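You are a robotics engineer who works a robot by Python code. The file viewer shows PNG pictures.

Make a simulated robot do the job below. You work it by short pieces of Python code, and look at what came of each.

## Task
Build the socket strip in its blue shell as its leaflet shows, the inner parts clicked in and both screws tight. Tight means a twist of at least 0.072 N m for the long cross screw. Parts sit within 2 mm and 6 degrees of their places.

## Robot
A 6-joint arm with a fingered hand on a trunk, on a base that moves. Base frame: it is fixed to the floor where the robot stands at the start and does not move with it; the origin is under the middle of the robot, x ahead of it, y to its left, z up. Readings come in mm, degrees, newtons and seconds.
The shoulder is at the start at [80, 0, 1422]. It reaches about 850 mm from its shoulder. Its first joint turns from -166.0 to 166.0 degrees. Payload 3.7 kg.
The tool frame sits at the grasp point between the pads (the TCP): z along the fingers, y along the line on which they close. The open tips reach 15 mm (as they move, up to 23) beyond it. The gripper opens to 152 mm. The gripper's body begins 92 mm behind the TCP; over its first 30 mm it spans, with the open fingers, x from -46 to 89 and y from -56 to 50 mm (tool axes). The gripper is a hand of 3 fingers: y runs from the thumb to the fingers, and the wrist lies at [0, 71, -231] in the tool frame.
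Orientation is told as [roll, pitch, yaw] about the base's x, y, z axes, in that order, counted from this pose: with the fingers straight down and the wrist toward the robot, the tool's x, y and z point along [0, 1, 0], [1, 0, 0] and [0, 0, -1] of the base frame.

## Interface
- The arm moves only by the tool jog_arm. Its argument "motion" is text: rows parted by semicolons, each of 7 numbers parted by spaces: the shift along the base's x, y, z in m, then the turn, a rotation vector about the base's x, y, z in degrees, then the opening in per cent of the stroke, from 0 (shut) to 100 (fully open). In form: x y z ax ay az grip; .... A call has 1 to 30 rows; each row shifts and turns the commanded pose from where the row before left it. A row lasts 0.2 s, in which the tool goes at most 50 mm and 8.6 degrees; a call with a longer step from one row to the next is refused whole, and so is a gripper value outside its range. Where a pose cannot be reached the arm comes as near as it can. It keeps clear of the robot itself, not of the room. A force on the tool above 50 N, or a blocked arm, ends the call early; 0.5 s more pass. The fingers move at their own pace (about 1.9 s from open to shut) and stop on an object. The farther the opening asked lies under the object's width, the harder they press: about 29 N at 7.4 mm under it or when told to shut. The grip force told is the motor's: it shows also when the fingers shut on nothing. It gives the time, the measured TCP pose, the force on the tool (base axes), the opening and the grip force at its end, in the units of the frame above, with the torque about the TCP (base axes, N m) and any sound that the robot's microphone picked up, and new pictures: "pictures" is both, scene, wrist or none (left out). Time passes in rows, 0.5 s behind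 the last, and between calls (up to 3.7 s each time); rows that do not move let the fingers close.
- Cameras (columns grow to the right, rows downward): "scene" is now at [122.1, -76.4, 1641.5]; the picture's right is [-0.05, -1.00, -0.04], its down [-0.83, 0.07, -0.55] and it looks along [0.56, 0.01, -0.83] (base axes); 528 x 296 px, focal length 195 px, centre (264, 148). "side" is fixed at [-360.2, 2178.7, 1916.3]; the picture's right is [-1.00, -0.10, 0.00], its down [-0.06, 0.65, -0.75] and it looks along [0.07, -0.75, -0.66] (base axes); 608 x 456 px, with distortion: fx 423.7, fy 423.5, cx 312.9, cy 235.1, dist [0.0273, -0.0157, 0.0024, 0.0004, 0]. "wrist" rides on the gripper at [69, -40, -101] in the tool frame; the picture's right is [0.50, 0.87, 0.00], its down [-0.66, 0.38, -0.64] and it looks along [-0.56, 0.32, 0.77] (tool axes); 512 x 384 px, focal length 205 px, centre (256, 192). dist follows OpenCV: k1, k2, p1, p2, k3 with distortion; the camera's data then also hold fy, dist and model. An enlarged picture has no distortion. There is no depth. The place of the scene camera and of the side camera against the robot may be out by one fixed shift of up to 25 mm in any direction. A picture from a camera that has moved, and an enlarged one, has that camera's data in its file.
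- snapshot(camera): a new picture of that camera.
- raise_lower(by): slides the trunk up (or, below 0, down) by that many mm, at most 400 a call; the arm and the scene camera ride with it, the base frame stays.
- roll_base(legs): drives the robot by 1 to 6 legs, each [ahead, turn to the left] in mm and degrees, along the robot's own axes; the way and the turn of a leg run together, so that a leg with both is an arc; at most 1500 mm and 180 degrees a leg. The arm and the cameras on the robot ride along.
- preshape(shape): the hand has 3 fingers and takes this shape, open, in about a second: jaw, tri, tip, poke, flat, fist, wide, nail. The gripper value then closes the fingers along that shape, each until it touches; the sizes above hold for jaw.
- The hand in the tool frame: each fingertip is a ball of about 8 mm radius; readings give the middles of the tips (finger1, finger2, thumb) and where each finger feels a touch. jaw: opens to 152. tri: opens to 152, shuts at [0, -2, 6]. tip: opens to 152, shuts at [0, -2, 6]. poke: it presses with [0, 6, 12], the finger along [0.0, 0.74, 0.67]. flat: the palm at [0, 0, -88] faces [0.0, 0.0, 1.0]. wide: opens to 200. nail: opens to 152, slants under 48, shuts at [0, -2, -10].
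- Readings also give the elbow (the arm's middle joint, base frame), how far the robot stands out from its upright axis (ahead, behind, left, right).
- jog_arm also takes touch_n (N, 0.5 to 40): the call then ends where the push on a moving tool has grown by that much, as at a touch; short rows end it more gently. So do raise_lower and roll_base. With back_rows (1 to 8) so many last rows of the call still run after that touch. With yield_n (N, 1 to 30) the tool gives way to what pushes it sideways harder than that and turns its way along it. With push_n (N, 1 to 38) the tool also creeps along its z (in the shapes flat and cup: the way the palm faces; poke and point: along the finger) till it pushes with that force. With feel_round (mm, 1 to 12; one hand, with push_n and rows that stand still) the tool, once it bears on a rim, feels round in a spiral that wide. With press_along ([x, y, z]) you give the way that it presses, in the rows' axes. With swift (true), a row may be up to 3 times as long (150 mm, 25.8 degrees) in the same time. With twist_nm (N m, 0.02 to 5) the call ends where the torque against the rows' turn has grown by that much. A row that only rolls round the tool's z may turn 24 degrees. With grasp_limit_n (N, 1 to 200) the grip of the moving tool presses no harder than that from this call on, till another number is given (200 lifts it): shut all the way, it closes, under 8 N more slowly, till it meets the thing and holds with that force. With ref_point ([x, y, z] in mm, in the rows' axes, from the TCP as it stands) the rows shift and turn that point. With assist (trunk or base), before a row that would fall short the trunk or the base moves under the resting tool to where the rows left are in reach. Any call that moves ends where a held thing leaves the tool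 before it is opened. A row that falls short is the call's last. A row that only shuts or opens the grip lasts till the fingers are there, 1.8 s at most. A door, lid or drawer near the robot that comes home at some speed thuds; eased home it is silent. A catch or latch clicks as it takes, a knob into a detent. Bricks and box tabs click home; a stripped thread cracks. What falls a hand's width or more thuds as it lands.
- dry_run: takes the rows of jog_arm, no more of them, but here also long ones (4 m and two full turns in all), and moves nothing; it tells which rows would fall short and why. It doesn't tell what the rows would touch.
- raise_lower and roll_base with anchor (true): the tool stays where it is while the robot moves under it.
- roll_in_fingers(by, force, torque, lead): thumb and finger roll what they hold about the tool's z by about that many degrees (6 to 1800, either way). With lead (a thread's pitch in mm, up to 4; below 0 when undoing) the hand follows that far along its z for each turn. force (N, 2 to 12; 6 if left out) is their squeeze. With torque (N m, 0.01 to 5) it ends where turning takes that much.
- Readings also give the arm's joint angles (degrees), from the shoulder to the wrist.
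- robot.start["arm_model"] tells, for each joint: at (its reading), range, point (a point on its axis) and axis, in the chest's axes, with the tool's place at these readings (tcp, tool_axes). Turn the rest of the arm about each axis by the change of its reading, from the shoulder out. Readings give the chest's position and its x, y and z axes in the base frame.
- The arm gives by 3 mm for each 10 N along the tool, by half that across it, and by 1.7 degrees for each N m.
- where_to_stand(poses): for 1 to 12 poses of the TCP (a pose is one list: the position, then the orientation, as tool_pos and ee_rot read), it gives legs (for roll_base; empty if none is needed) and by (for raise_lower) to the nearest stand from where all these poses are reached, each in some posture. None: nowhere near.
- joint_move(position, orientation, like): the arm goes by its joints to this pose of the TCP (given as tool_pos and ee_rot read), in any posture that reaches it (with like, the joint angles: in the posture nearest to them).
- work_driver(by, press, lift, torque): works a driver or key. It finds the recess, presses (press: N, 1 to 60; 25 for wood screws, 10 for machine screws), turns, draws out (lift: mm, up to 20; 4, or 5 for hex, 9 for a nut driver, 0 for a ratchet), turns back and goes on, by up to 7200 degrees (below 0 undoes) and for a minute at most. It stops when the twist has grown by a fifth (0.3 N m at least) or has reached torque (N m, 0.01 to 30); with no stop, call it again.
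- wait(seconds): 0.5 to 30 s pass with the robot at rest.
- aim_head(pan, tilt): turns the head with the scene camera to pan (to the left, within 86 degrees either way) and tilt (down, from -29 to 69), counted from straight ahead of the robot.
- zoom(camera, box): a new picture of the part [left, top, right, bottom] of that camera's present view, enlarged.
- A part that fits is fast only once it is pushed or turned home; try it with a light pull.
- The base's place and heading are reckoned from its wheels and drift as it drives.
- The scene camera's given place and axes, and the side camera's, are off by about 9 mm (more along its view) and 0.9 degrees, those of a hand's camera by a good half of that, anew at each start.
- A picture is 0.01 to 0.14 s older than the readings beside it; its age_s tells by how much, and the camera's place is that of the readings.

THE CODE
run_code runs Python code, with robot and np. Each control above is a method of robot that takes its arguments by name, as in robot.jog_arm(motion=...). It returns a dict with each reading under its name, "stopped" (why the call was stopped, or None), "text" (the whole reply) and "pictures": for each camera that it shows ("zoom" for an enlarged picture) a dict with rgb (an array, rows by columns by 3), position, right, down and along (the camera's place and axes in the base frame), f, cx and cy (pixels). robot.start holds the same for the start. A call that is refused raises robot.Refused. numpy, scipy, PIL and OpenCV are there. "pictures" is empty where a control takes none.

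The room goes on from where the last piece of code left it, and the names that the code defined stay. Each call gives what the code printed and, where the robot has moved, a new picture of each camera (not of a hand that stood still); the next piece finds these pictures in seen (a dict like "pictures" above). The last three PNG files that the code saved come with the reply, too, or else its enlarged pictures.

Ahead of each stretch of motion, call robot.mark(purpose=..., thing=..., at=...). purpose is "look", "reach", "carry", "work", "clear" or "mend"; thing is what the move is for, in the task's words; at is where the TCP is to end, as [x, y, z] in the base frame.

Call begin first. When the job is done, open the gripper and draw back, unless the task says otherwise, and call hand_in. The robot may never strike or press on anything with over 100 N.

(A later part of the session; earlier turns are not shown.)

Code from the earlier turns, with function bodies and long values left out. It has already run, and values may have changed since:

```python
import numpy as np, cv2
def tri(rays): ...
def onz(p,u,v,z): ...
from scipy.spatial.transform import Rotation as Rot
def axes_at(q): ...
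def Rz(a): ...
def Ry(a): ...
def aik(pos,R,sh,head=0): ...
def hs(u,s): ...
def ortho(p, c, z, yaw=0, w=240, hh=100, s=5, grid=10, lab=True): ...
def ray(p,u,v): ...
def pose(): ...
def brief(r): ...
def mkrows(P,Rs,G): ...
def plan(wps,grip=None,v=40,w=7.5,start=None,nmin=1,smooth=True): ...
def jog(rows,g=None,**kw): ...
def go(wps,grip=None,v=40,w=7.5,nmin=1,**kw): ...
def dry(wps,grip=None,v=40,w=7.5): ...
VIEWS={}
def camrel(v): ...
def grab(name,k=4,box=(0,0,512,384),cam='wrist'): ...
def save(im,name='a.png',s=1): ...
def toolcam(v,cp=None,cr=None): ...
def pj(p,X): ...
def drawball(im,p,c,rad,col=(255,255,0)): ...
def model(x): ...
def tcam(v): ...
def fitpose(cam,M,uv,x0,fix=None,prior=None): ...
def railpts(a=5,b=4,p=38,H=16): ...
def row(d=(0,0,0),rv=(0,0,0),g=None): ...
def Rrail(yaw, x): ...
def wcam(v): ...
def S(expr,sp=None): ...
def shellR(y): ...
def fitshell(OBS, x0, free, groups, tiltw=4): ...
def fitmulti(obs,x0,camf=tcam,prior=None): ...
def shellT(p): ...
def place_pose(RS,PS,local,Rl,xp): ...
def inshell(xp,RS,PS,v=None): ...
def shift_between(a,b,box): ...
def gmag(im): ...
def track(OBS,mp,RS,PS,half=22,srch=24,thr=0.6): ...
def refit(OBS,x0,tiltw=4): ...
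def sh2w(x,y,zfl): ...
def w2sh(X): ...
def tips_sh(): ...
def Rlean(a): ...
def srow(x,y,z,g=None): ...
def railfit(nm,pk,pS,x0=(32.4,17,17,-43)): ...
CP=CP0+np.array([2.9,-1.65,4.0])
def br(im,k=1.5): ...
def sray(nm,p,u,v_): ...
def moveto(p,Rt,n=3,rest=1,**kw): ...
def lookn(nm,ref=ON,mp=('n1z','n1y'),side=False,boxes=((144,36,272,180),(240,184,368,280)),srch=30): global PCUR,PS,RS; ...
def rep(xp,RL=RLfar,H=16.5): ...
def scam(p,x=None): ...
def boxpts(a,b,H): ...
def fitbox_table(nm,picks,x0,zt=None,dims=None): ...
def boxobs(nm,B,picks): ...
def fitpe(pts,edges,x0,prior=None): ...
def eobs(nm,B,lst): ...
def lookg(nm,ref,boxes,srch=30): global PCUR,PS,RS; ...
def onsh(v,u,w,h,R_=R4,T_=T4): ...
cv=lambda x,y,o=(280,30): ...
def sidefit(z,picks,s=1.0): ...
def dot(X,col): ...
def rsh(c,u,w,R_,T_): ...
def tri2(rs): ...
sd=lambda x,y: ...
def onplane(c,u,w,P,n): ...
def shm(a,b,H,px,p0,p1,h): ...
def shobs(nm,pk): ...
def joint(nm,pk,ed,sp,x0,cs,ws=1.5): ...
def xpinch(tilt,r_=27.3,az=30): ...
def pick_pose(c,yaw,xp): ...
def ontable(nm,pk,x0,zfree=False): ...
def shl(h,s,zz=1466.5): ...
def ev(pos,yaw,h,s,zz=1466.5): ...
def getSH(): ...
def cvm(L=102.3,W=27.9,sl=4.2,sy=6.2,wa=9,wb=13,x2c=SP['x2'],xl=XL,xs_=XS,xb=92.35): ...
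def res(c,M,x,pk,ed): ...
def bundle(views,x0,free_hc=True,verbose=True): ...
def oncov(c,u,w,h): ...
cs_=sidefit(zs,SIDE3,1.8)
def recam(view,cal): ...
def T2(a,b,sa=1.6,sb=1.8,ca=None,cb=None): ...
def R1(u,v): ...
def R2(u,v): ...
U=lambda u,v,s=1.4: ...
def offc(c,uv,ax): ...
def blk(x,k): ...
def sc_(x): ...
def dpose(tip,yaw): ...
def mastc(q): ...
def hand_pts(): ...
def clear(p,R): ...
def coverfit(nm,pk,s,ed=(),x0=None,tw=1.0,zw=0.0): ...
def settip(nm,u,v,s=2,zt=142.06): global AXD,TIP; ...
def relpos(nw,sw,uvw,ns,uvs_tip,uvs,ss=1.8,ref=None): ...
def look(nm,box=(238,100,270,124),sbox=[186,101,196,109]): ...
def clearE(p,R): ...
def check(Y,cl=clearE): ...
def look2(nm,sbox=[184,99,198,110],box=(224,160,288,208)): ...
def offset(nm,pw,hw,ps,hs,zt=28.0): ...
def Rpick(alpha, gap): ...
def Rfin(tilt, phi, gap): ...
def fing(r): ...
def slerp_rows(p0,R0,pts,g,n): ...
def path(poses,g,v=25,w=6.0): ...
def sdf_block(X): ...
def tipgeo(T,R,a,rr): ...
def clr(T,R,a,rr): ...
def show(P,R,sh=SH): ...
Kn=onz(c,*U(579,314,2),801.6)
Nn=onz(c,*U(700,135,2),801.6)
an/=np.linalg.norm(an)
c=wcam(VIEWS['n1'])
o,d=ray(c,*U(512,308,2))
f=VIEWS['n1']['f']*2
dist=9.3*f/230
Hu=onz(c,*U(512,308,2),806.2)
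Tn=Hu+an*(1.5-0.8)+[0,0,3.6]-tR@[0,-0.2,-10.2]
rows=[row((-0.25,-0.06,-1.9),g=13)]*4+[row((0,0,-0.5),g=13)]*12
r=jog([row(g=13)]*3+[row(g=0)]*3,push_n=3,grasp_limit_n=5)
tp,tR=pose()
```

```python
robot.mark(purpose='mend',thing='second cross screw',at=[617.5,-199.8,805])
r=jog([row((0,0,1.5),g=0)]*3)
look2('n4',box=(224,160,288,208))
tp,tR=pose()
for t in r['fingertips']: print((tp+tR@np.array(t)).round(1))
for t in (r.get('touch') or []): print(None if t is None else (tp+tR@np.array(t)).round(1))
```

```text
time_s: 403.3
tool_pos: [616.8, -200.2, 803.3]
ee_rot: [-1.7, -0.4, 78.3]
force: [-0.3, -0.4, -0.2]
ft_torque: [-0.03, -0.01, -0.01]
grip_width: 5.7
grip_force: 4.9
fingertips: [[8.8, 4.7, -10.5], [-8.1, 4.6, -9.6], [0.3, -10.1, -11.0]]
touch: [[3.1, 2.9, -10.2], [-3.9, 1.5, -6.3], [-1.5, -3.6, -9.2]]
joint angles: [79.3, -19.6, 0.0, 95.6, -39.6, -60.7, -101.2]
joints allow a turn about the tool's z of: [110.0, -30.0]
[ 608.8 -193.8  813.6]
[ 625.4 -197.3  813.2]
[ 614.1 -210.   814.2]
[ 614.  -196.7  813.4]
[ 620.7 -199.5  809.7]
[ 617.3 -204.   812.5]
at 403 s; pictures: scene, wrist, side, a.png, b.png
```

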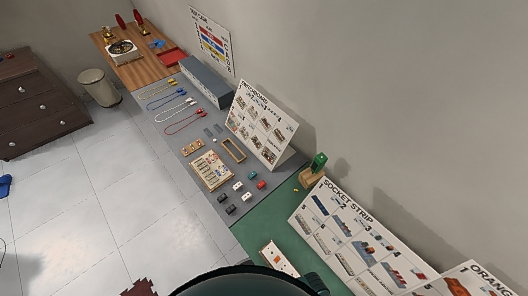

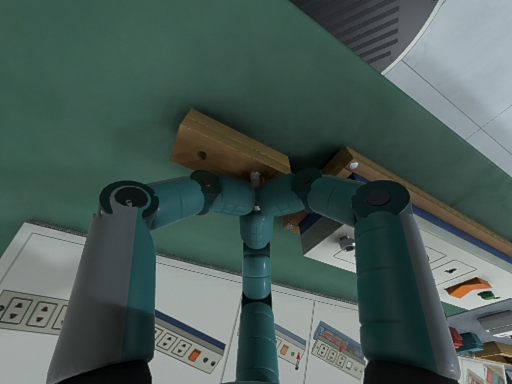

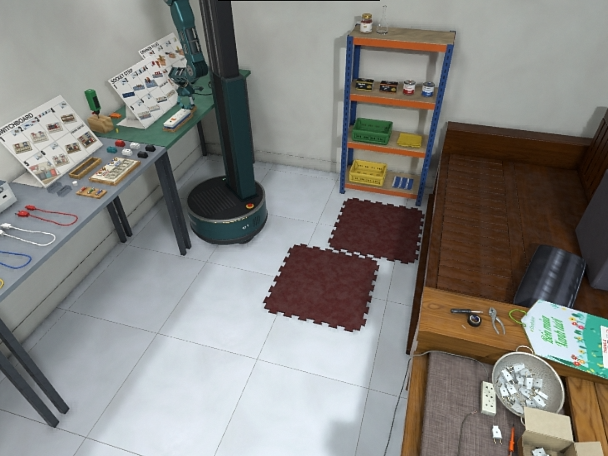

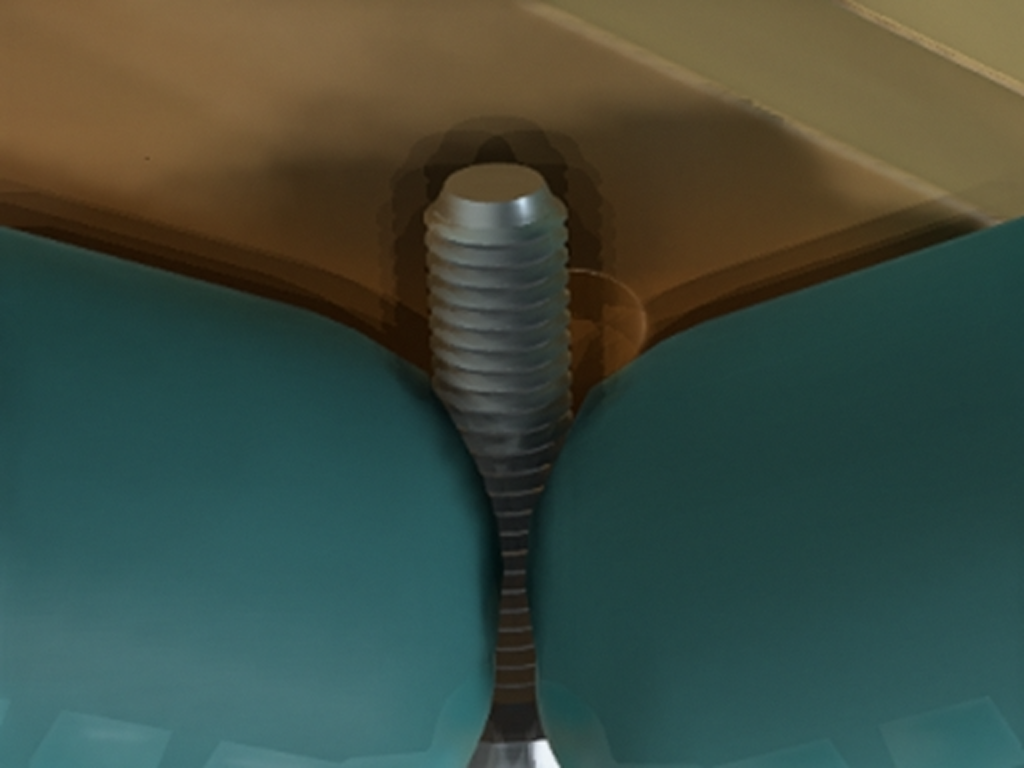

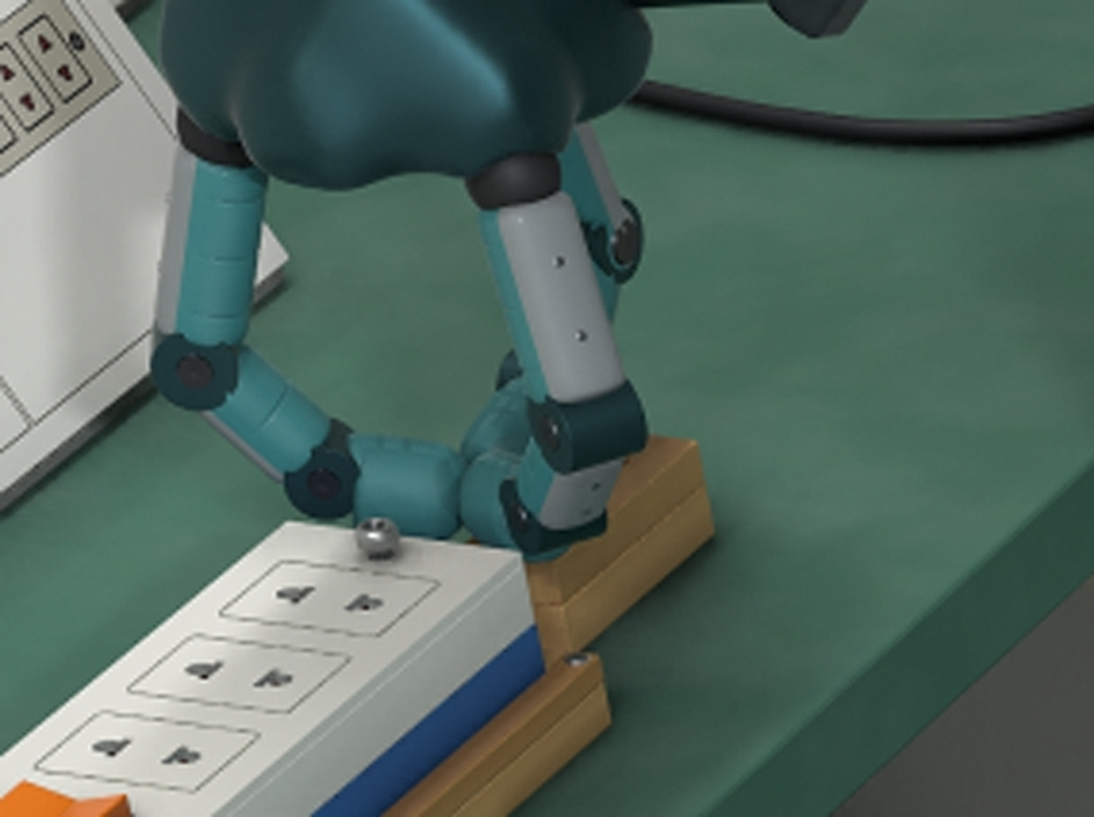

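```python
def screw_in_tool(nm,pt,hr,L=20.5,s=2,zs=np.arange(-9.5,-4.9,1.0)):
    c=tcam(VIEWS[nm]);o,d=ray(c,*U(*pt,s));out=[]
    for zh in zs:
        Hr=onz(c,*U(*hr,s),zh-4.6)   # top of the head's underside rim
        Hh=Hr+[0,0,4.6]
        b=(Hh-o)@d;disc=L*L-((Hh-o)@(Hh-o)-b*b);t=b-np.sqrt(disc) if disc>0 else b
        Pp=o+d*t;a=(Pp-Hh)/L
        print(zh,'head',Hh.round(1),'point',Pp.round(1),'pitch',np.degrees(np.arcsin(a[2])).round(1),'az',np.degrees(np.arctan2(a[1],a[0])).round(1),'width px',(4.9*c['f']*s/((Pp-o)@c['along'])).round(1),'ellipse',abs(a@d).round(2))
screw_in_tool('n4',(496,184),(514,741))
tp,tR=pose()
# calibrate the shank's width on the earlier picture
c=wcam(VIEWS['n2']);X=onz(c,*U(510,100,2),805.6);print(4.9*c['f']*2/((X-c['position'])@c['along']))
v=grab('n4w',4,(160,96,288,192)); save(v['rgb'],'a.png',2)
```

```text
-9.5 head [ 2.6 -1.4 -9.5] point [ 20.1 -12.1  -9.6] pitch -0.2 az -31.6 width px 152.4 ellipse 0.57
-8.5 head [ 1.8 -0.9 -8.5] point [ 19.2 -11.7  -8.1] pitch 1.0 az -31.7 width px 149.9 ellipse 0.55
-7.5 head [ 1.  -0.4 -7.5] point [ 18.4 -11.2  -6.7] pitch 2.2 az -31.7 width px 147.5 ellipse 0.53
-6.5 head [ 0.1  0.1 -6.5] point [ 17.5 -10.7  -5.3] pitch 3.5 az -31.7 width px 145.2 ellipse 0.51
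-5.5 head [-0.7  0.6 -5.5] point [ 16.6 -10.2  -3.8] pitch 4.8 az -31.7 width px 142.9 ellipse 0.49
139.01871732882418
at 403 s; pictures: a.png
```

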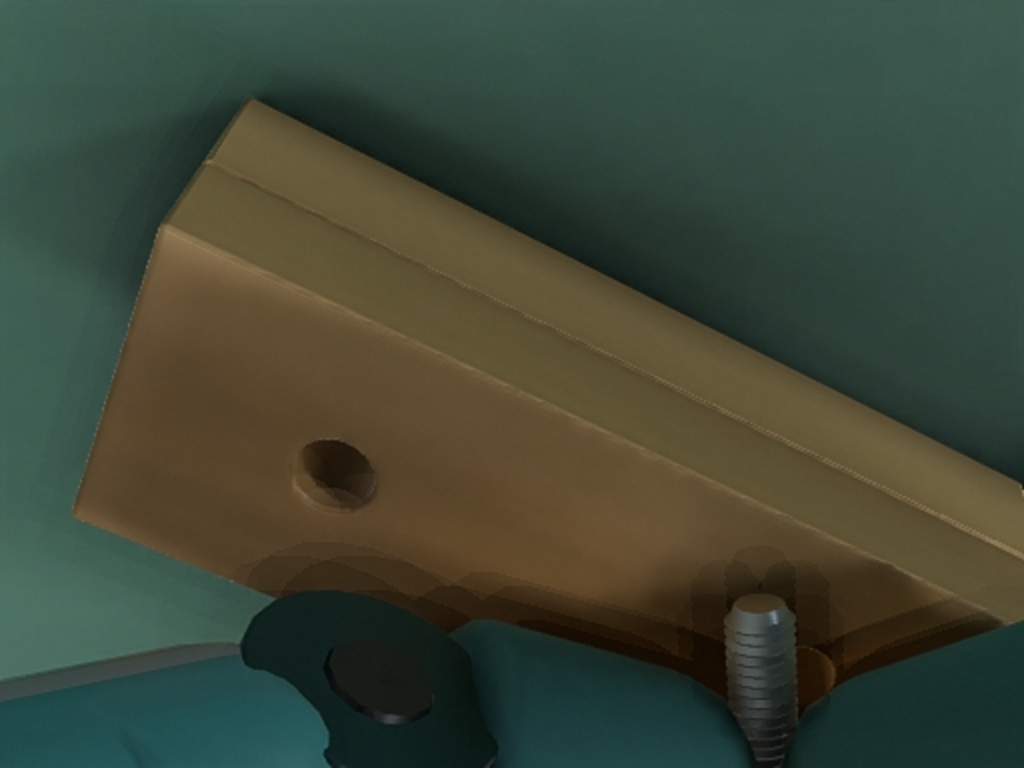

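```python
ZB=802.3
c=wcam(VIEWS['n4w']);h2=onz(c,*U(334,476,2),ZB);print('hole2',h2.round(2))
FL=onz(c,*U(75,516,2),ZB);NL=onz(c,*U(163,227,2),ZB);print(FL.round(1),NL.round(1))
PT=np.array([17,-10.4,-3.3]);HT=np.array([-0.3,0.3,-6.6])
def boxsd(X,cen,yaw,hx,hy,top):
    a=np.radians(yaw);e1=np.array([np.cos(a),np.sin(a)]);e2=np.array([-e1[1],e1[0]]);D=X[...,:2]-cen
    q=np.stack([abs(D@e1)-hx,abs(D@e2)-hy,X[...,2]-top],-1)
    return np.linalg.norm(np.maximum(q,0),axis=-1)+np.minimum(q.max(-1),0)
ed2=np.array([0.179,0.984]);BC=h2[:2]+18*ed2
hR_=np.array([619.5,-143.]);SC=hR_+92.35*ed2
def nailpts(rr=10.2):
    P=[]
    for a in (30,150,270):
        u=np.array([np.cos(np.radians(a)),np.sin(np.radians(a)),0])
        J=[(u*rr+[0,0,-10],8.5),(u*(rr+14)+[0,0,-13],9.5),(u*(rr+33)+[0,0,-33],10),(u*42+[0,0,-72],11)]
        for (a0,r0),(a1,r1) in zip(J[:-1],J[1:]):
            for t in np.linspace(0,1,6): P.append((a0*(1-t)+a1*t,r0*(1-t)+r1*t))
    for a in range(0,360,20):
        for z_ in (-95,-115): P.append((np.array([42*np.cos(np.radians(a)),42*np.sin(np.radians(a)),z_]),14))
    P.append((CP+np.array([4,-2,-6]),20));P.append((CP*[.7,.7,1.1],10))
    return np.array([p for p,_ in P]),np.array([q for _,q in P])
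NP,NR=nailpts()
def clearN(T,R):
    X=T+NP@R.T
    return dict(block=(boxsd(X,BC,-10.3,12,33,ZB)-NR).min().round(1),strip=(boxsd(X,SC,-10.3,24,105,823)-NR).min().round(1),cradle=(boxsd(X,SC,-10.3,34,116,800)-NR).min().round(1),screw1=(np.linalg.norm(X-np.r_[hR_,827],axis=1)-NR-5.5).min().round(1),table=(X[:,2]-NR-781).min().round(1))
for phi in (-55,-62,-70,-78):
  for tilt in (50,56,62):
    R=Rfin(tilt,phi,330)
    T0=h2+[0,0,-1.5]-R@PT
    T1=h2+[0,0,20.5-5]-R@HT
    print(phi,tilt,'start',{k:float(v) for k,v in clearN(T0,R).items()},'end',{k:float(v) for k,v in clearN(T1,R).items()},show(T1,R))
```

```text
hole2 [ 600.37 -236.47  802.3 ]
[ 609.3 -253.   802.3] [ 586.1 -248.9  802.3]
-55 50 start {'block': 1.3, 'strip': 17.3, 'cradle': 23.6, 'screw1': 22.2, 'table': 11.9} end {'block': 0.5, 'strip': 11.4, 'cradle': 17.6, 'screw1': 19.2, 'table': 11.2} [75, -28, 89, -49, -60, 2] m38 k59
-55 56 start {'block': 0.9, 'strip': 11.2, 'cradle': 20.2, 'screw1': 18.8, 'table': -0.7} end {'block': -0.8, 'strip': 6.1, 'cradle': 15.0, 'screw1': 17.4, 'table': -2.4} [69, -28, 84, -55, -58, 15] m38 k47
-55 62 start {'block': 0.5, 'strip': 5.3, 'cradle': 16.1, 'screw1': 16.6, 'table': -13.3} end {'block': -2.0, 'strip': 0.4, 'cradle': 11.6, 'screw1': 16.7, 'table': -15.8} [63, -27, 78, -61, -59, 30] m38 k34
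-62 50 start {'block': 1.7, 'strip': 13.3, 'cradle': 23.8, 'screw1': 19.2, 'table': 11.9} end {'block': 0.5, 'strip': 10.4, 'cradle': 18.1, 'screw1': 14.6, 'table': 11.2} [67, -26, 88, -46, -71, 10] m40 k47
-62 56 start {'block': 1.2, 'strip': 7.0, 'cradle': 20.6, 'screw1': 14.4, 'table': -0.7} end {'block': -0.8, 'strip': 5.0, 'cradle': 15.1, 'screw1': 10.8, 'table': -2.4} [60, -26, 83, -50, -70, 23] m40 k34
-62 62 start {'block': 0.6, 'strip': 1.3, 'cradle': 16.0, 'screw1': 10.9, 'table': -13.3} end {'block': -2.0, 'strip': -1.3, 'cradle': 11.4, 'screw1': 8.8, 'table': -15.8} [52, -25, 78, -53, -71, 36] m41 k24
-70 50 start {'block': 2.5, 'strip': 10.2, 'cradle': 10.8, 'screw1': 13.5, 'table': 11.9} end {'block': 0.5, 'strip': 10.2, 'cradle': 16.0, 'screw1': 11.1, 'table': 11.2} [62, -23, 86, -42, -80, 18] m35 k45
-70 56 start {'block': 1.9, 'strip': 1.6, 'cradle': 8.3, 'screw1': 6.4, 'table': -0.7} end {'block': -0.8, 'strip': 1.6, 'cradle': 13.2, 'screw1': 6.0, 'table': -2.4} [55, -22, 82, -45, -79, 30] m35 k36
-70 62 start {'block': 1.3, 'strip': -6.4, 'cradle': 7.9, 'screw1': 1.0, 'table': -13.3} end {'block': -2.0, 'strip': -5.0, 'cradle': 11.1, 'screw1': 2.4, 'table': -15.8} [48, -21, 76, -47, -80, 41] m34 k30
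-78 50 start {'block': 3.2, 'strip': 2.9, 'cradle': -1.8, 'screw1': 7.5, 'table': 11.9} end {'block': 0.8, 'strip': 7.0, 'cradle': 1.3, 'screw1': 6.8, 'table': 11.2} [59, -19, 84, -38, -87, 24] m28 k51
-78 56 start {'block': 2.8, 'strip': -1.9, 'cradle': -6.9, 'screw1': 0.8, 'table': -0.7} end {'block': -0.4, 'strip': -1.4, 'cradle': -3.0, 'screw1': -0.9, 'table': -2.4} [53, -19, 80, -40, -86, 35] m28 k45
-78 62 start {'block': 2.1, 'strip': -8.2, 'cradle': -7.1, 'screw1': -7.2, 'table': -13.3} end {'block': -1.5, 'strip': -10.2, 'cradle': -4.0, 'screw1': -8.8, 'table': -15.8} [47, -18, 74, -43, -87, 46] m28 k43
at 403 s; pictures: none, as the robot has not moved
```

```python
tp,tR=pose()
PHI,TILT=-60,52
def ptpose(P,phi,tilt):
    R=Rfin(tilt,phi,330);return (np.array(P,float)-R@PT,R)
P0=tp+tR@PT;print(P0)
W=[ptpose(P0+[0,0,5],18.3,2.5),ptpose([601,-212,810.5],0,11),ptpose([600.5,-222,809.5],-22,26)]
rows,P,R=path(W,0,v=4,w=4.5)
print(robot.dry_run(motion='; '.join(rows))['text'])
for p_,R_ in zip(P,R): print((p_+R_@(0.68*HT+0.32*PT)).round(),{k:float(v) for k,v in clearN(p_,R_).items()},show(p_,R_))
```

```text
[ 597.95 -206.94  806.02]
every row is in reach
fingertips at the last pose, as now bent (base frame): [[613.0, -217.0, 823.0], [623.0, -230.0, 829.0], [607.0, -234.0, 823.0]]
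[ 611. -202.  809.] {'block': 2.3, 'strip': 15.5, 'cradle': 16.4, 'screw1': 29.7, 'table': 23.6} [78, -20, 96, -40, -62, -100] m46 k76
[ 611. -202.  811.] {'block': 4.2, 'strip': 16.3, 'cradle': 17.7, 'screw1': 29.9, 'table': 25.5} [78, -20, 96, -39, -62, -101] m46 k77
[ 611. -203.  814.] {'block': 7.6, 'strip': 18.0, 'cradle': 20.1, 'screw1': 30.2, 'table': 28.9} [80, -20, 98, -38, -62, -102] m45 k78
[ 612. -205.  814.] {'block': 7.9, 'strip': 17.9, 'cradle': 20.9, 'screw1': 29.7, 'table': 29.2} [81, -20, 98, -37, -62, -100] m45 k81
[ 612. -207.  815.] {'block': 8.3, 'strip': 18.0, 'cradle': 21.6, 'screw1': 29.0, 'table': 29.6} [82, -20, 98, -37, -63, -97] m45 k83
[ 613. -209.  815.] {'block': 8.6, 'strip': 17.8, 'cradle': 22.4, 'screw1': 28.2, 'table': 29.9} [84, -20, 98, -36, -63, -94] m46 k85
[ 614. -211.  815.] {'block': 8.9, 'strip': 17.8, 'cradle': 23.4, 'screw1': 27.3, 'table': 30.2} [85, -20, 98, -35, -64, -92] m46 k87
[ 614. -213.  816.] {'block': 9.3, 'strip': 17.9, 'cradle': 24.5, 'screw1': 26.7, 'table': 30.6} [87, -20, 98, -34, -64, -89] m45 k89
[ 613. -215.  816.] {'block': 9.6, 'strip': 18.2, 'cradle': 25.7, 'screw1': 26.7, 'table': 30.9} [88, -21, 99, -34, -63, -86] m45 k92
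[ 613. -218.  816.] {'block': 9.6, 'strip': 18.6, 'cradle': 26.7, 'screw1': 26.8, 'table': 30.9} [90, -21, 99, -33, -61, -83] m44 k94
[ 612. -220.  817.] {'block': 9.6, 'strip': 19.1, 'cradle': 27.5, 'screw1': 26.9, 'table': 30.9} [91, -22, 99, -33, -60, -79] m43 k97
[ 612. -222.  817.] {'block': 9.7, 'strip': 19.7, 'cradle': 28.2, 'screw1': 27.2, 'table': 31.0} [93, -23, 99, -32, -59, -76] m43 k99
[ 611. -225.  817.] {'block': 9.8, 'strip': 20.6, 'cradle': 28.9, 'screw1': 27.6, 'table': 31.1} [94, -23, 99, -32, -58, -73] m42 k102
[ 611. -226.  818.] {'block': 9.8, 'strip': 21.0, 'cradle': 29.1, 'screw1': 27.9, 'table': 31.1} [95, -23, 99, -32, -58, -71] m42 k103
at 403 s; pictures: scene, wrist, side
```

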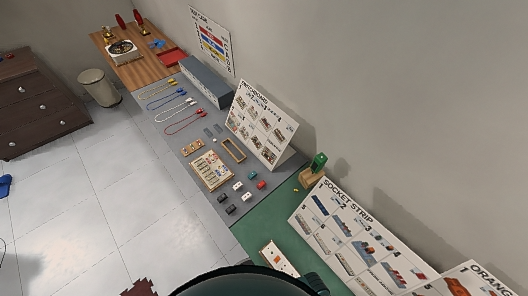

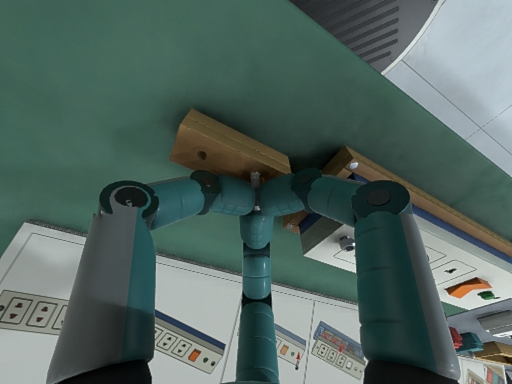

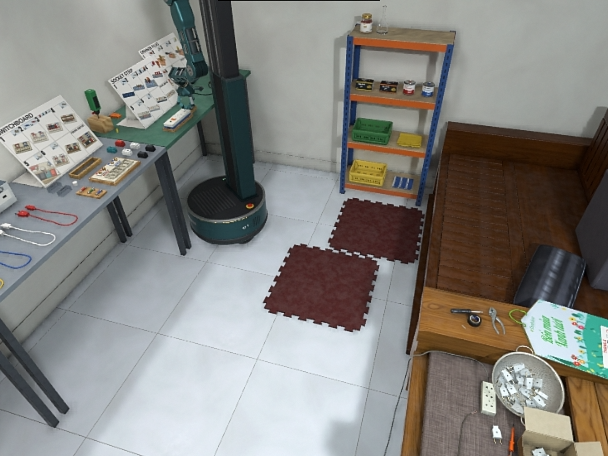

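```python
W=[ptpose(P0+[-1,0,5],18.3,2.5),ptpose([595,-211,810.5],0,11),ptpose([595,-221,809.5],-22,26)]
rows,P,R=path(W,0,v=5,w=5.5)
robot.mark(purpose='mend',thing='second cross screw',at=P[-1].round().tolist())
r=jog(rows)
look2('n5',box=(224,160,288,208))
print(r.get('touch'))
```

```text
time_s: 405.8
tool_pos: [612.5, -228.5, 815.6]
ee_rot: [-23.1, -13.0, 40.9]
force: [0.6, -0.8, 0.6]
ft_torque: [0.01, 0.01, -0.01]
grip_width: 4.9
grip_force: 4.8
fingertips: [[8.1, 4.9, -10.6], [-8.1, 4.6, -9.6], [0.3, -10.1, -11.0]]
touch: [[3.4, 2.6, -8.5], [-3.3, 2.3, -6.3], [-1.0, -4.5, -8.5]]
joint angles: [98.5, -23.9, 0.0, 98.9, -30.4, -55.1, -74.8]
joints allow a turn about the tool's z of: [140.0, -40.0]
[[3.4, 2.6, -8.5], [-3.3, 2.3, -6.3], [-1.0, -4.5, -8.5]]
at 406 s; pictures: scene, wrist, side, a.png, b.png
```

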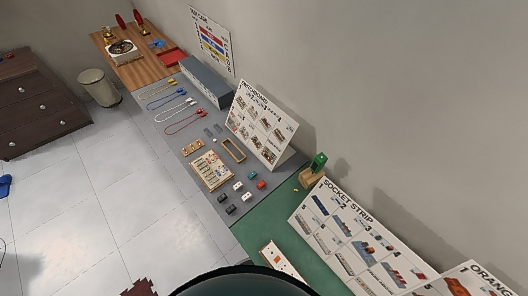

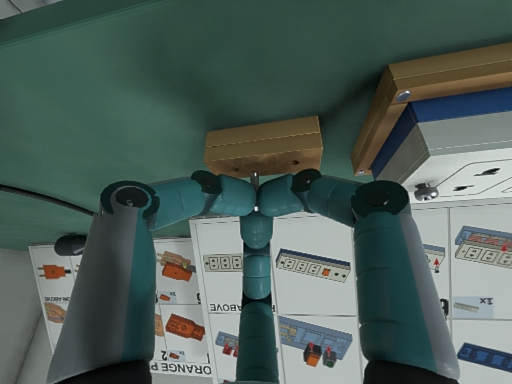

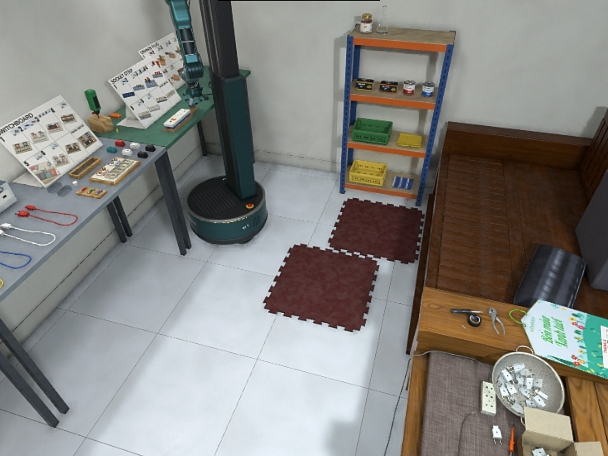

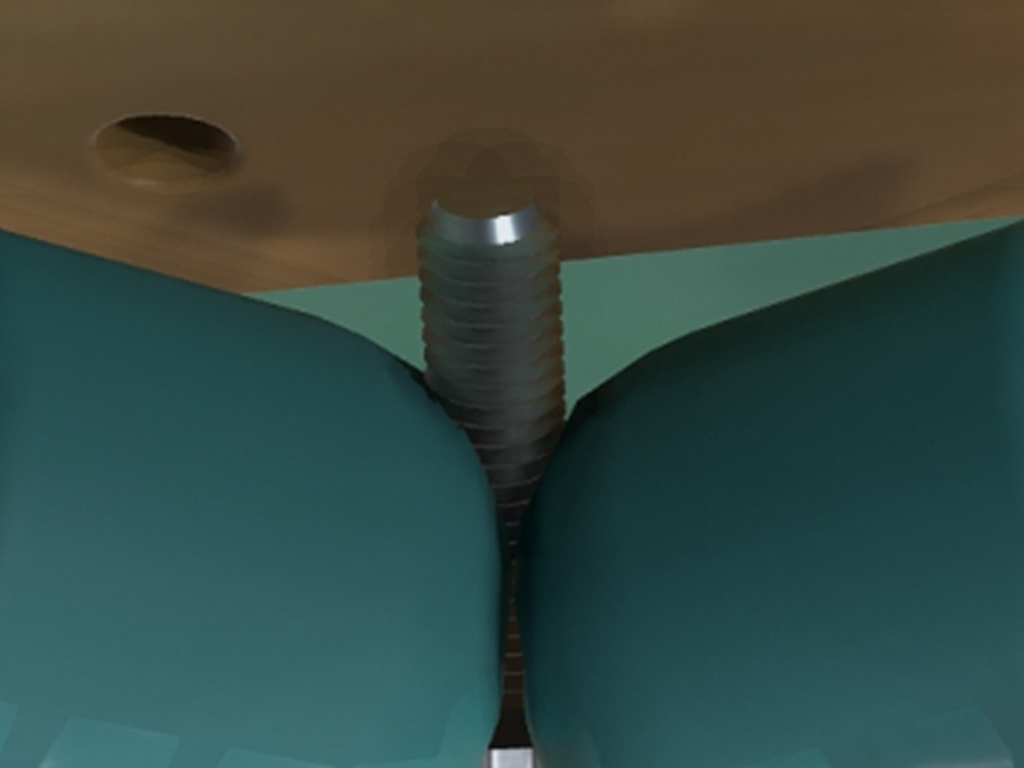

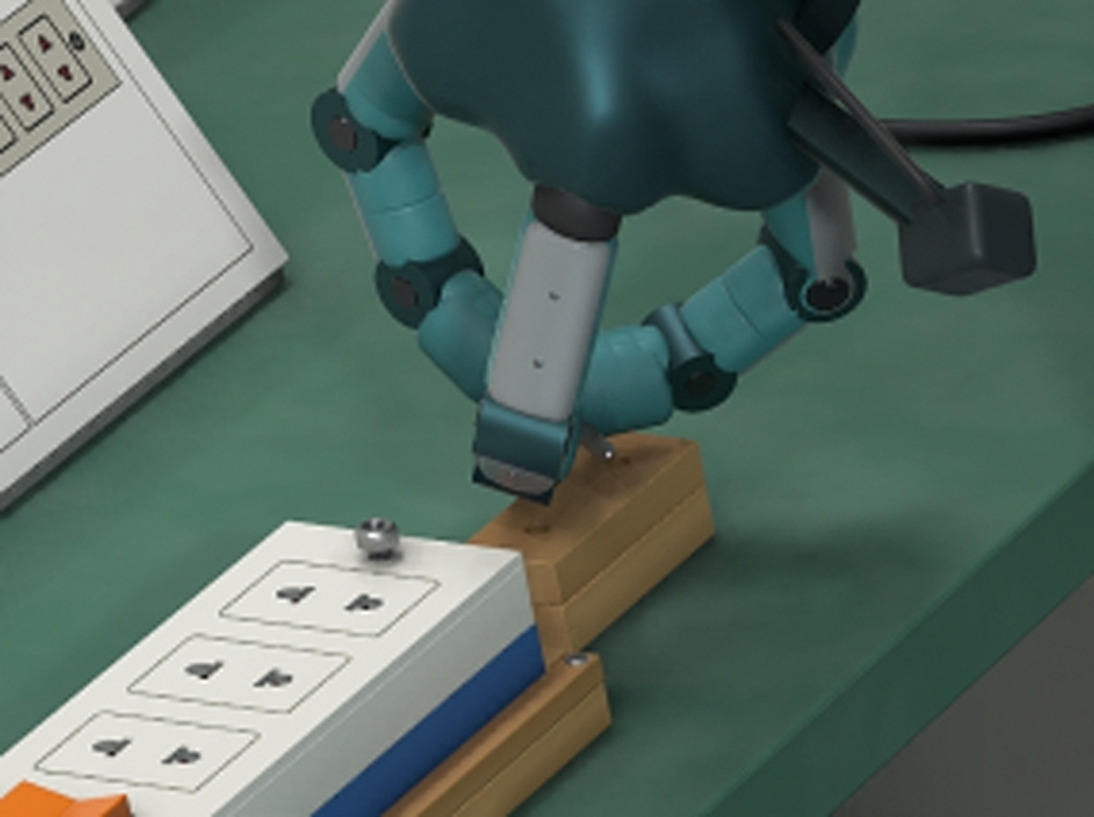

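```python
tp,tR=pose();c=wcam(VIEWS['n5']);cs=recam(VIEWS['n5s'],cs_)
hw=onz(c,*U(164,152,2),ZB);print('hole by wrist',hw.round(2))
print('tri hole',tri([ray(c,*U(164,152,2)),ray(cs,*U(617,461.5,1.8))]))
# tie the side camera to the hole, then the point
o,d=ray(cs,*U(617,461.5,1.8));cs['position']=cs['position']+(hw-(o+d*((hw-o)@d)))
X,e=tri([ray(c,*U(486,198,2)),ray(cs,*U(610,457,1.8))]);print('point',X.round(2),e,'tool',(tR.T@(X-tp)).round(2))
screw_in_tool('n5',(486,198),(513,748))
```

```text
hole by wrist [ 600.7  -238.13  802.3 ]
tri hole (array([ 601.18, -238.43,  800.78]), [1.0, 1.0])
point [ 595.71 -222.72  810.2 ] [0.1, 0.1] tool [15.41 -9.89 -3.03]
-9.5 head [ 2.3 -1.2 -9.5] point [ 19.6 -12.2  -9.8] pitch -0.9 az -32.4 width px 152.3 ellipse 0.58
-8.5 head [ 1.5 -0.8 -8.5] point [ 18.8 -11.8  -8.4] pitch 0.2 az -32.5 width px 149.9 ellipse 0.56
-7.5 head [ 0.6 -0.3 -7.5] point [ 17.9 -11.3  -7. ] pitch 1.4 az -32.5 width px 147.6 ellipse 0.55
-6.5 head [-0.2  0.2 -6.5] point [ 17.  -10.8  -5.6] pitch 2.6 az -32.6 width px 145.2 ellipse 0.53
-5.5 head [-1.1  0.7 -5.5] point [ 16.2 -10.3  -4.1] pitch 3.8 az -32.6 width px 143.0 ellipse 0.51
at 406 s; pictures: none, as the robot has not moved
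```

```python
PT=np.array([15.6,-10,-3.1]);HT=np.array([-1.4,0.8,-6.2])
W=[ptpose([598.5,-231,808.5],-42,40),ptpose([600.5,-237.6,806.8],PHI,TILT)]
rows,P,R=path(W,0,v=5,w=5.5)
print(robot.dry_run(motion='; '.join(rows))['text'])
print([min(clearN(p_,R_).values()) for p_,R_ in zip(P,R)])
robot.mark(purpose='mend',thing='second cross screw',at=P[-1].round().tolist())
r=jog(rows)
look2('n6',box=(224,152,288,200))
print(r.get('touch'))
```

```text
every row is in reach
fingertips at the last pose, as now bent (base frame): [[611.0, -235.0, 822.0], [608.0, -247.0, 833.0], [596.0, -243.0, 822.0]]
[np.float64(10.0), np.float64(9.9), np.float64(9.5), np.float64(9.1), np.float64(8.7), np.float64(8.5), np.float64(7.9), np.float64(7.3), np.float64(6.8), np.float64(6.4), np.float64(6.3)]
time_s: 408.5
tool_pos: [610.3, -249.8, 819.4]
ee_rot: [-47.9, -23.1, 10.2]
force: [0.5, -0.4, -0.3]
ft_torque: [-0.02, 0.02, 0.01]
grip_width: 4.9
grip_force: 5.4
fingertips: [[8.1, 4.9, -10.6], [-8.1, 4.6, -9.6], [0.3, -10.1, -11.0]]
touch: [[2.8, 3.3, -9.2], [-2.7, 2.2, -7.5], [-0.8, -3.8, -8.8]]
joint angles: [71.3, -25.5, 0.0, 87.7, -48.6, -65.9, 7.8]
joints allow a turn about the tool's z of: [230.0, -100.0]
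[[2.8, 3.3, -9.2], [-2.7, 2.2, -7.5], [-0.8, -3.8, -8.8]]
at 409 s; pictures: scene, wrist, side, a.png, b.png
```

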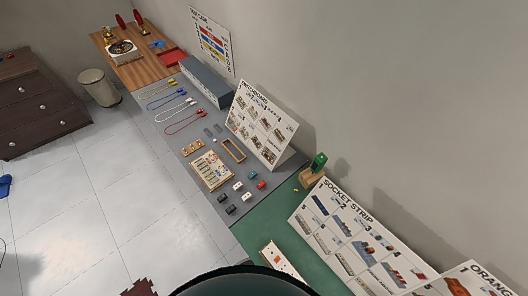

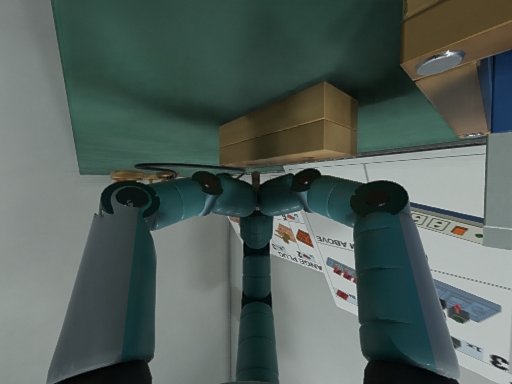

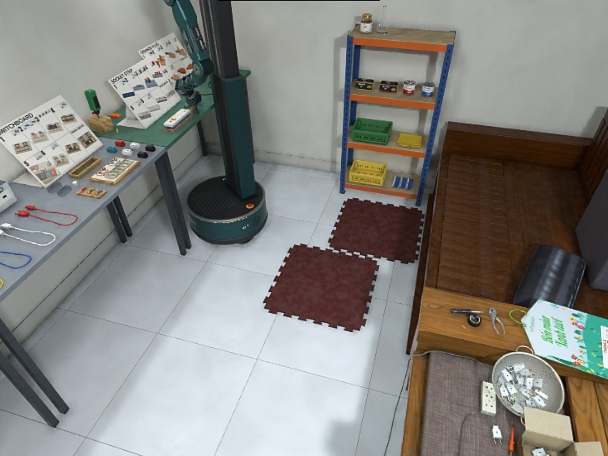

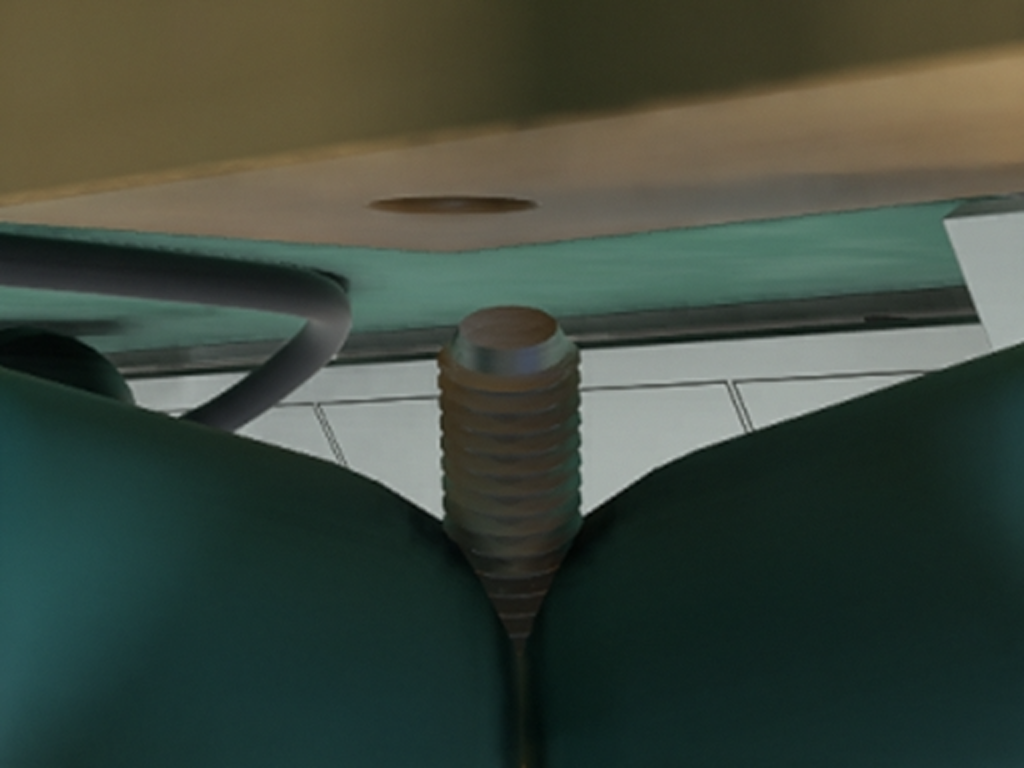

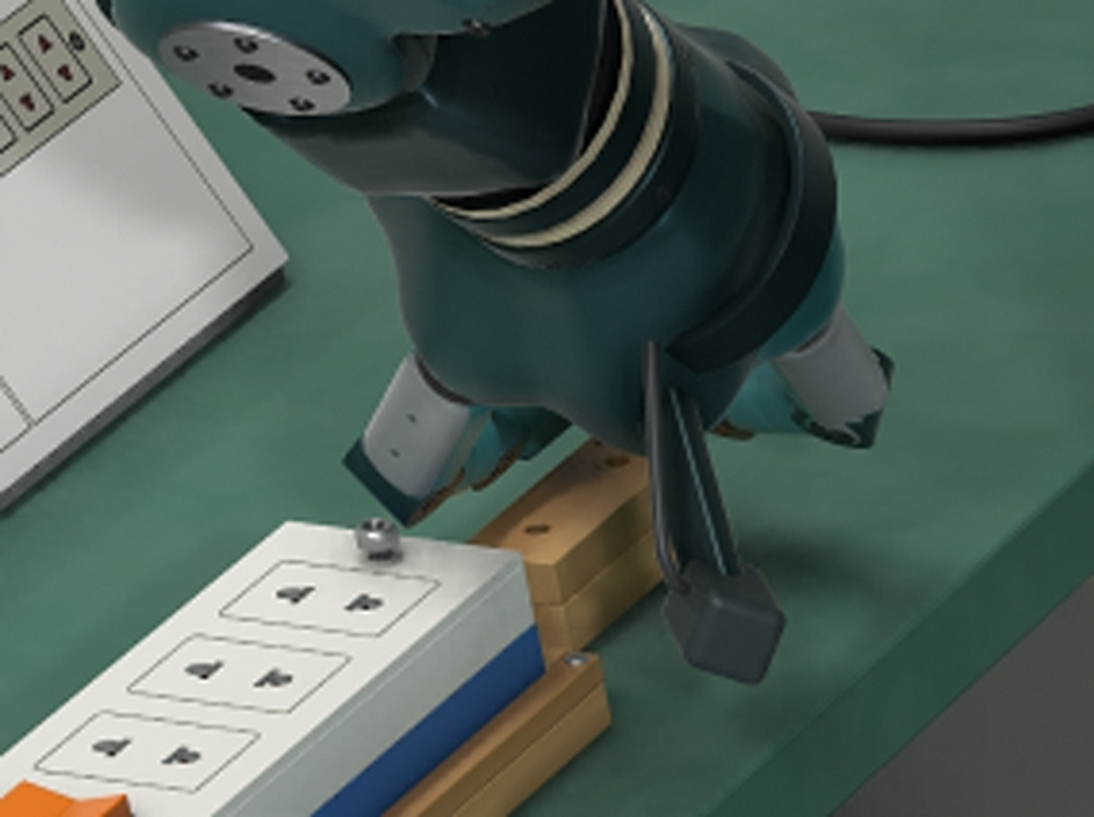

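```python
z=VIEWS['n6s'];save(cv2.resize(z['rgb'][225:285,300:380],None,fx=12,fy=12,interpolation=cv2.INTER_CUBIC),'a.png',1)
v=grab('n6w',4,(208,76,372,172)); save(v['rgb'],'b.png',1.4)
def width_at(nm,y,x0,x1):
    im=VIEWS[nm]['rgb'].astype(float).sum(2);p=im[y-1:y+2,x0:x1].mean(0);g=np.abs(np.gradient(p));return g
c5=wcam(VIEWS['n5']);print('n5 depth',(hw-c5['position'])@c5['along'])
save(np.vstack([cv2.resize(VIEWS['n5']['rgb'][50:104,30:134],None,fx=9,fy=9,interpolation=cv2.INTER_CUBIC),cv2.resize(VIEWS['n6']['rgb'][88:118,175:279],None,fx=9,fy=9,interpolation=cv2.INTER_CUBIC)]),'c.png',1)
c=wcam(VIEWS['n6']);tp,tR=pose();print(c['position'],'point',(tp+tR@PT).round(2),'depth',(tp+tR@PT-c['position'])@c['along'],'hole pred depth',(hw-c['position'])@c['along'],(np.array(pj(c,hw))+.5)*2,(np.array(pj(c,tp+tR@PT))+.5)*2)
```

```text
n5 depth 126.39880728625415
[ 546.85 -138.91  813.6 ] point [ 602.65 -238.21  806.74] depth 113.58975564711436 hole pred depth 112.39077391898928 [437.81 193.14] [486.3 325. ]
at 409 s; pictures: a.png, b.png, c.png
```

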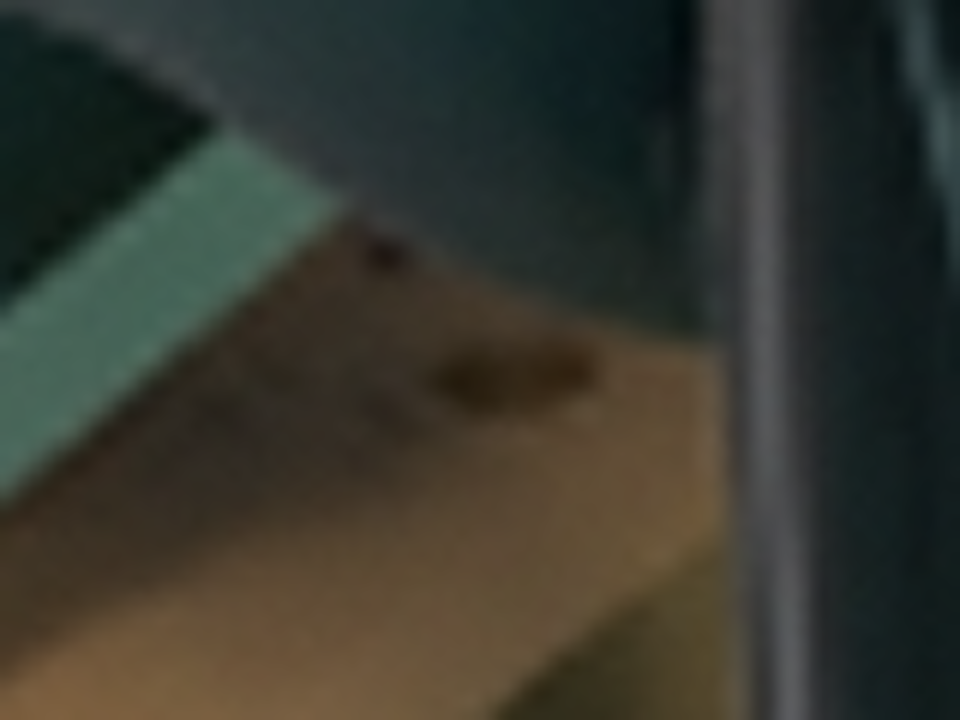

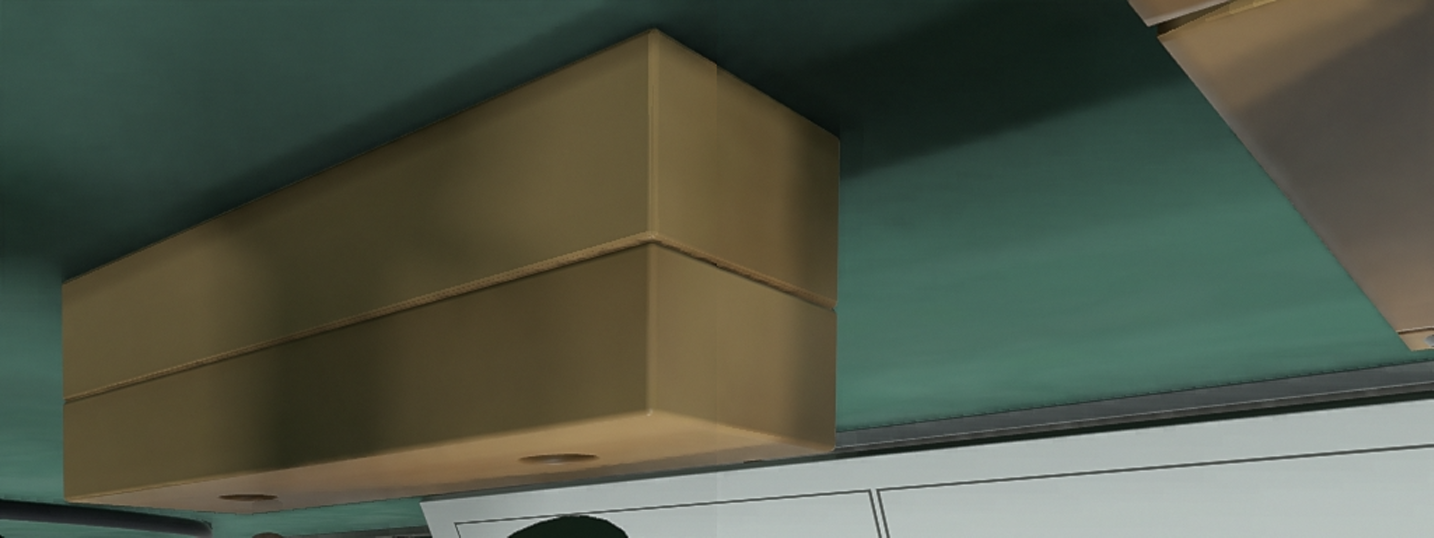

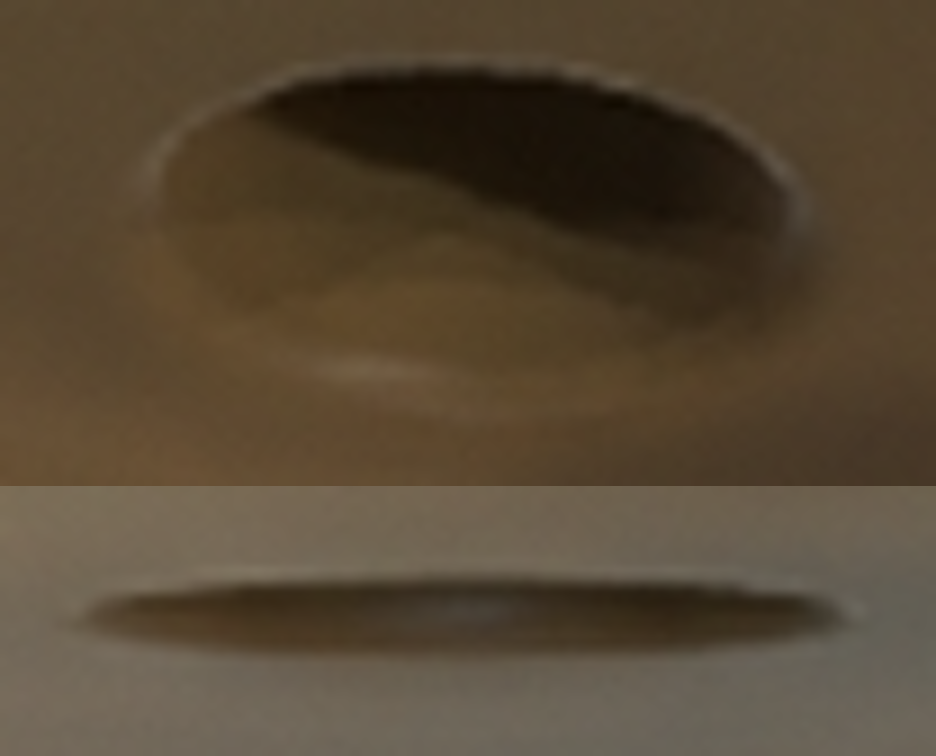

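```python
from scipy.optimize import least_squares
# block dimensions from views from above
c=wcam(VIEWS['c2w']);A=[onz(c,*U(*p,2),802.0) for p in ((216,73),(80,322),(747,711),(300,288),(669,506))]
print('c2w width',np.linalg.norm(A[0]-A[1]).round(2),'len',np.linalg.norm(A[1]-A[2]).round(2),'holes',np.linalg.norm(A[3]-A[4]).round(2))
print('n4w width',np.linalg.norm(FL-NL).round(2),'n0',np.linalg.norm(Kn-Nn).round(2))
c=wcam(VIEWS['n6w']);c6=wcam(VIEWS['n6'])
obs=[((-12,-15,0),(64,501)),((-12,51,0),(649,413)),((12,51,0),(835,451)),((0,0,0),(248,497.5)),((0,36,0),(559,459)),((-12,-15,-20),(63,283)),((-12,51,-20),(655,28)),((12,51,-20),(840,139))]
def res(x,sc=1):
    R=Rot.from_rotvec([x[4],x[5],0],degrees=True).as_matrix()@Rz(x[3]);out=[]
    for m,p in obs:
        m=np.array(m,float);m[2]*=x[6]
        out+=list(np.array(pj(c,x[:3]+R@m))-np.array(U(*p,1.4)))
    return np.r_[out,x[4]*1,x[5]*1]
s=least_squares(res,np.r_[hw,-10.3,0,0,1]);print(s.x.round(2),s.fun.round(1))
H2=s.x[:3];print('hole depth',(H2-c6['position'])@c6['along'])
o,d=ray(c6,*U(508,327,2));Pp=o+d*113.6/(d@c6['along']);o,d=ray(c6,*U(453,205,2));H2=o+d*((H2-o)@d)
f=np.array([np.cos(np.radians(PHI)),np.sin(np.radians(PHI)),0]);l=np.array([-f[1],f[0],0])
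print('hole',H2.round(2),'point',Pp.round(2),'point-hole fwd,lat,up',((Pp-H2)@f).round(2),((Pp-H2)@l).round(2),(Pp-H2)[2].round(2))
def nailpts(rr=9.7):
    P=[]
    for a in (30,150,270):
        u=np.array([np.cos(np.radians(a)),np.sin(np.radians(a)),0])
        J=[(u*rr+[0,0,-10],8.5),(u*(rr+21)+[0,0,-13.5],10),(u*(rr+46)+[0,0,-42],11),(u*48+[0,0,-92],12)]
        for (a0,r0),(a1,r1) in zip(J[:-1],J[1:]):
            for t in np.linspace(0,1,8): P.append((a0*(1-t)+a1*t,r0*(1-t)+r1*t))
    for a in range(0,360,20):
        for z_ in (-105,-125): P.append((np.array([42*np.cos(np.radians(a)),42*np.sin(np.radians(a)),z_]),14))
    P.append((CP+np.array([4,-2,-6]),20));P.append((CP*[.7,.7,1.1],10))
    return np.array([p for p,_ in P]),np.array([q for _,q in P])
NP,NR=nailpts();BC=H2[:2]+18*ed2;ZB=H2[2]
tp,tR=pose();PT=tR.T@(Pp-tp);print(PT)
for nm,T in (('now',tp),('start',H2+[0,0,-1.5]-tR@PT),('end',H2+[0,0,20.5-5]-tR@HT)):print(nm,{k:float(v) for k,v in clearN(T,tR).items()})
ax_=tR@(PT-HT);print('screw axis',(ax_/np.linalg.norm(ax_)@np.c_[f,l,[0,0,1]]).round(3))
```

```text
c2w width 23.73 len 65.7 holes 36.21
n4w width 23.54 n0 23.95
[ 601.42 -238.    802.68  -10.52   -0.34   -0.04    1.09] [ 0.  -0.2  1.1  0.3  0.3  0.3  1.  -0.4 -1.4 -0.2 -0.2  0.1 -0.7 -0.5 -0.1  0.5 -0.3 -0. ]
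hole depth 112.64812158121052
hole [ 601.28 -238.08  802.7 ] point [ 603.33 -237.84  806.83] point-hole fwd,lat,up 0.81 1.89 4.13
[15.92 -9.3  -3.15]
now {'block': 4.4, 'strip': 9.1, 'cradle': 16.0, 'screw1': 11.2, 'table': 12.8}
start {'block': -1.5, 'strip': 6.1, 'cradle': 11.7, 'screw1': 9.3, 'table': 7.2}
end {'block': -3.4, 'strip': -0.2, 'cradle': 7.3, 'screw1': 4.5, 'table': 6.5}
screw axis [-0.49 -0.   -0.87]
at 409 s; pictures: none, as the robot has not moved
```

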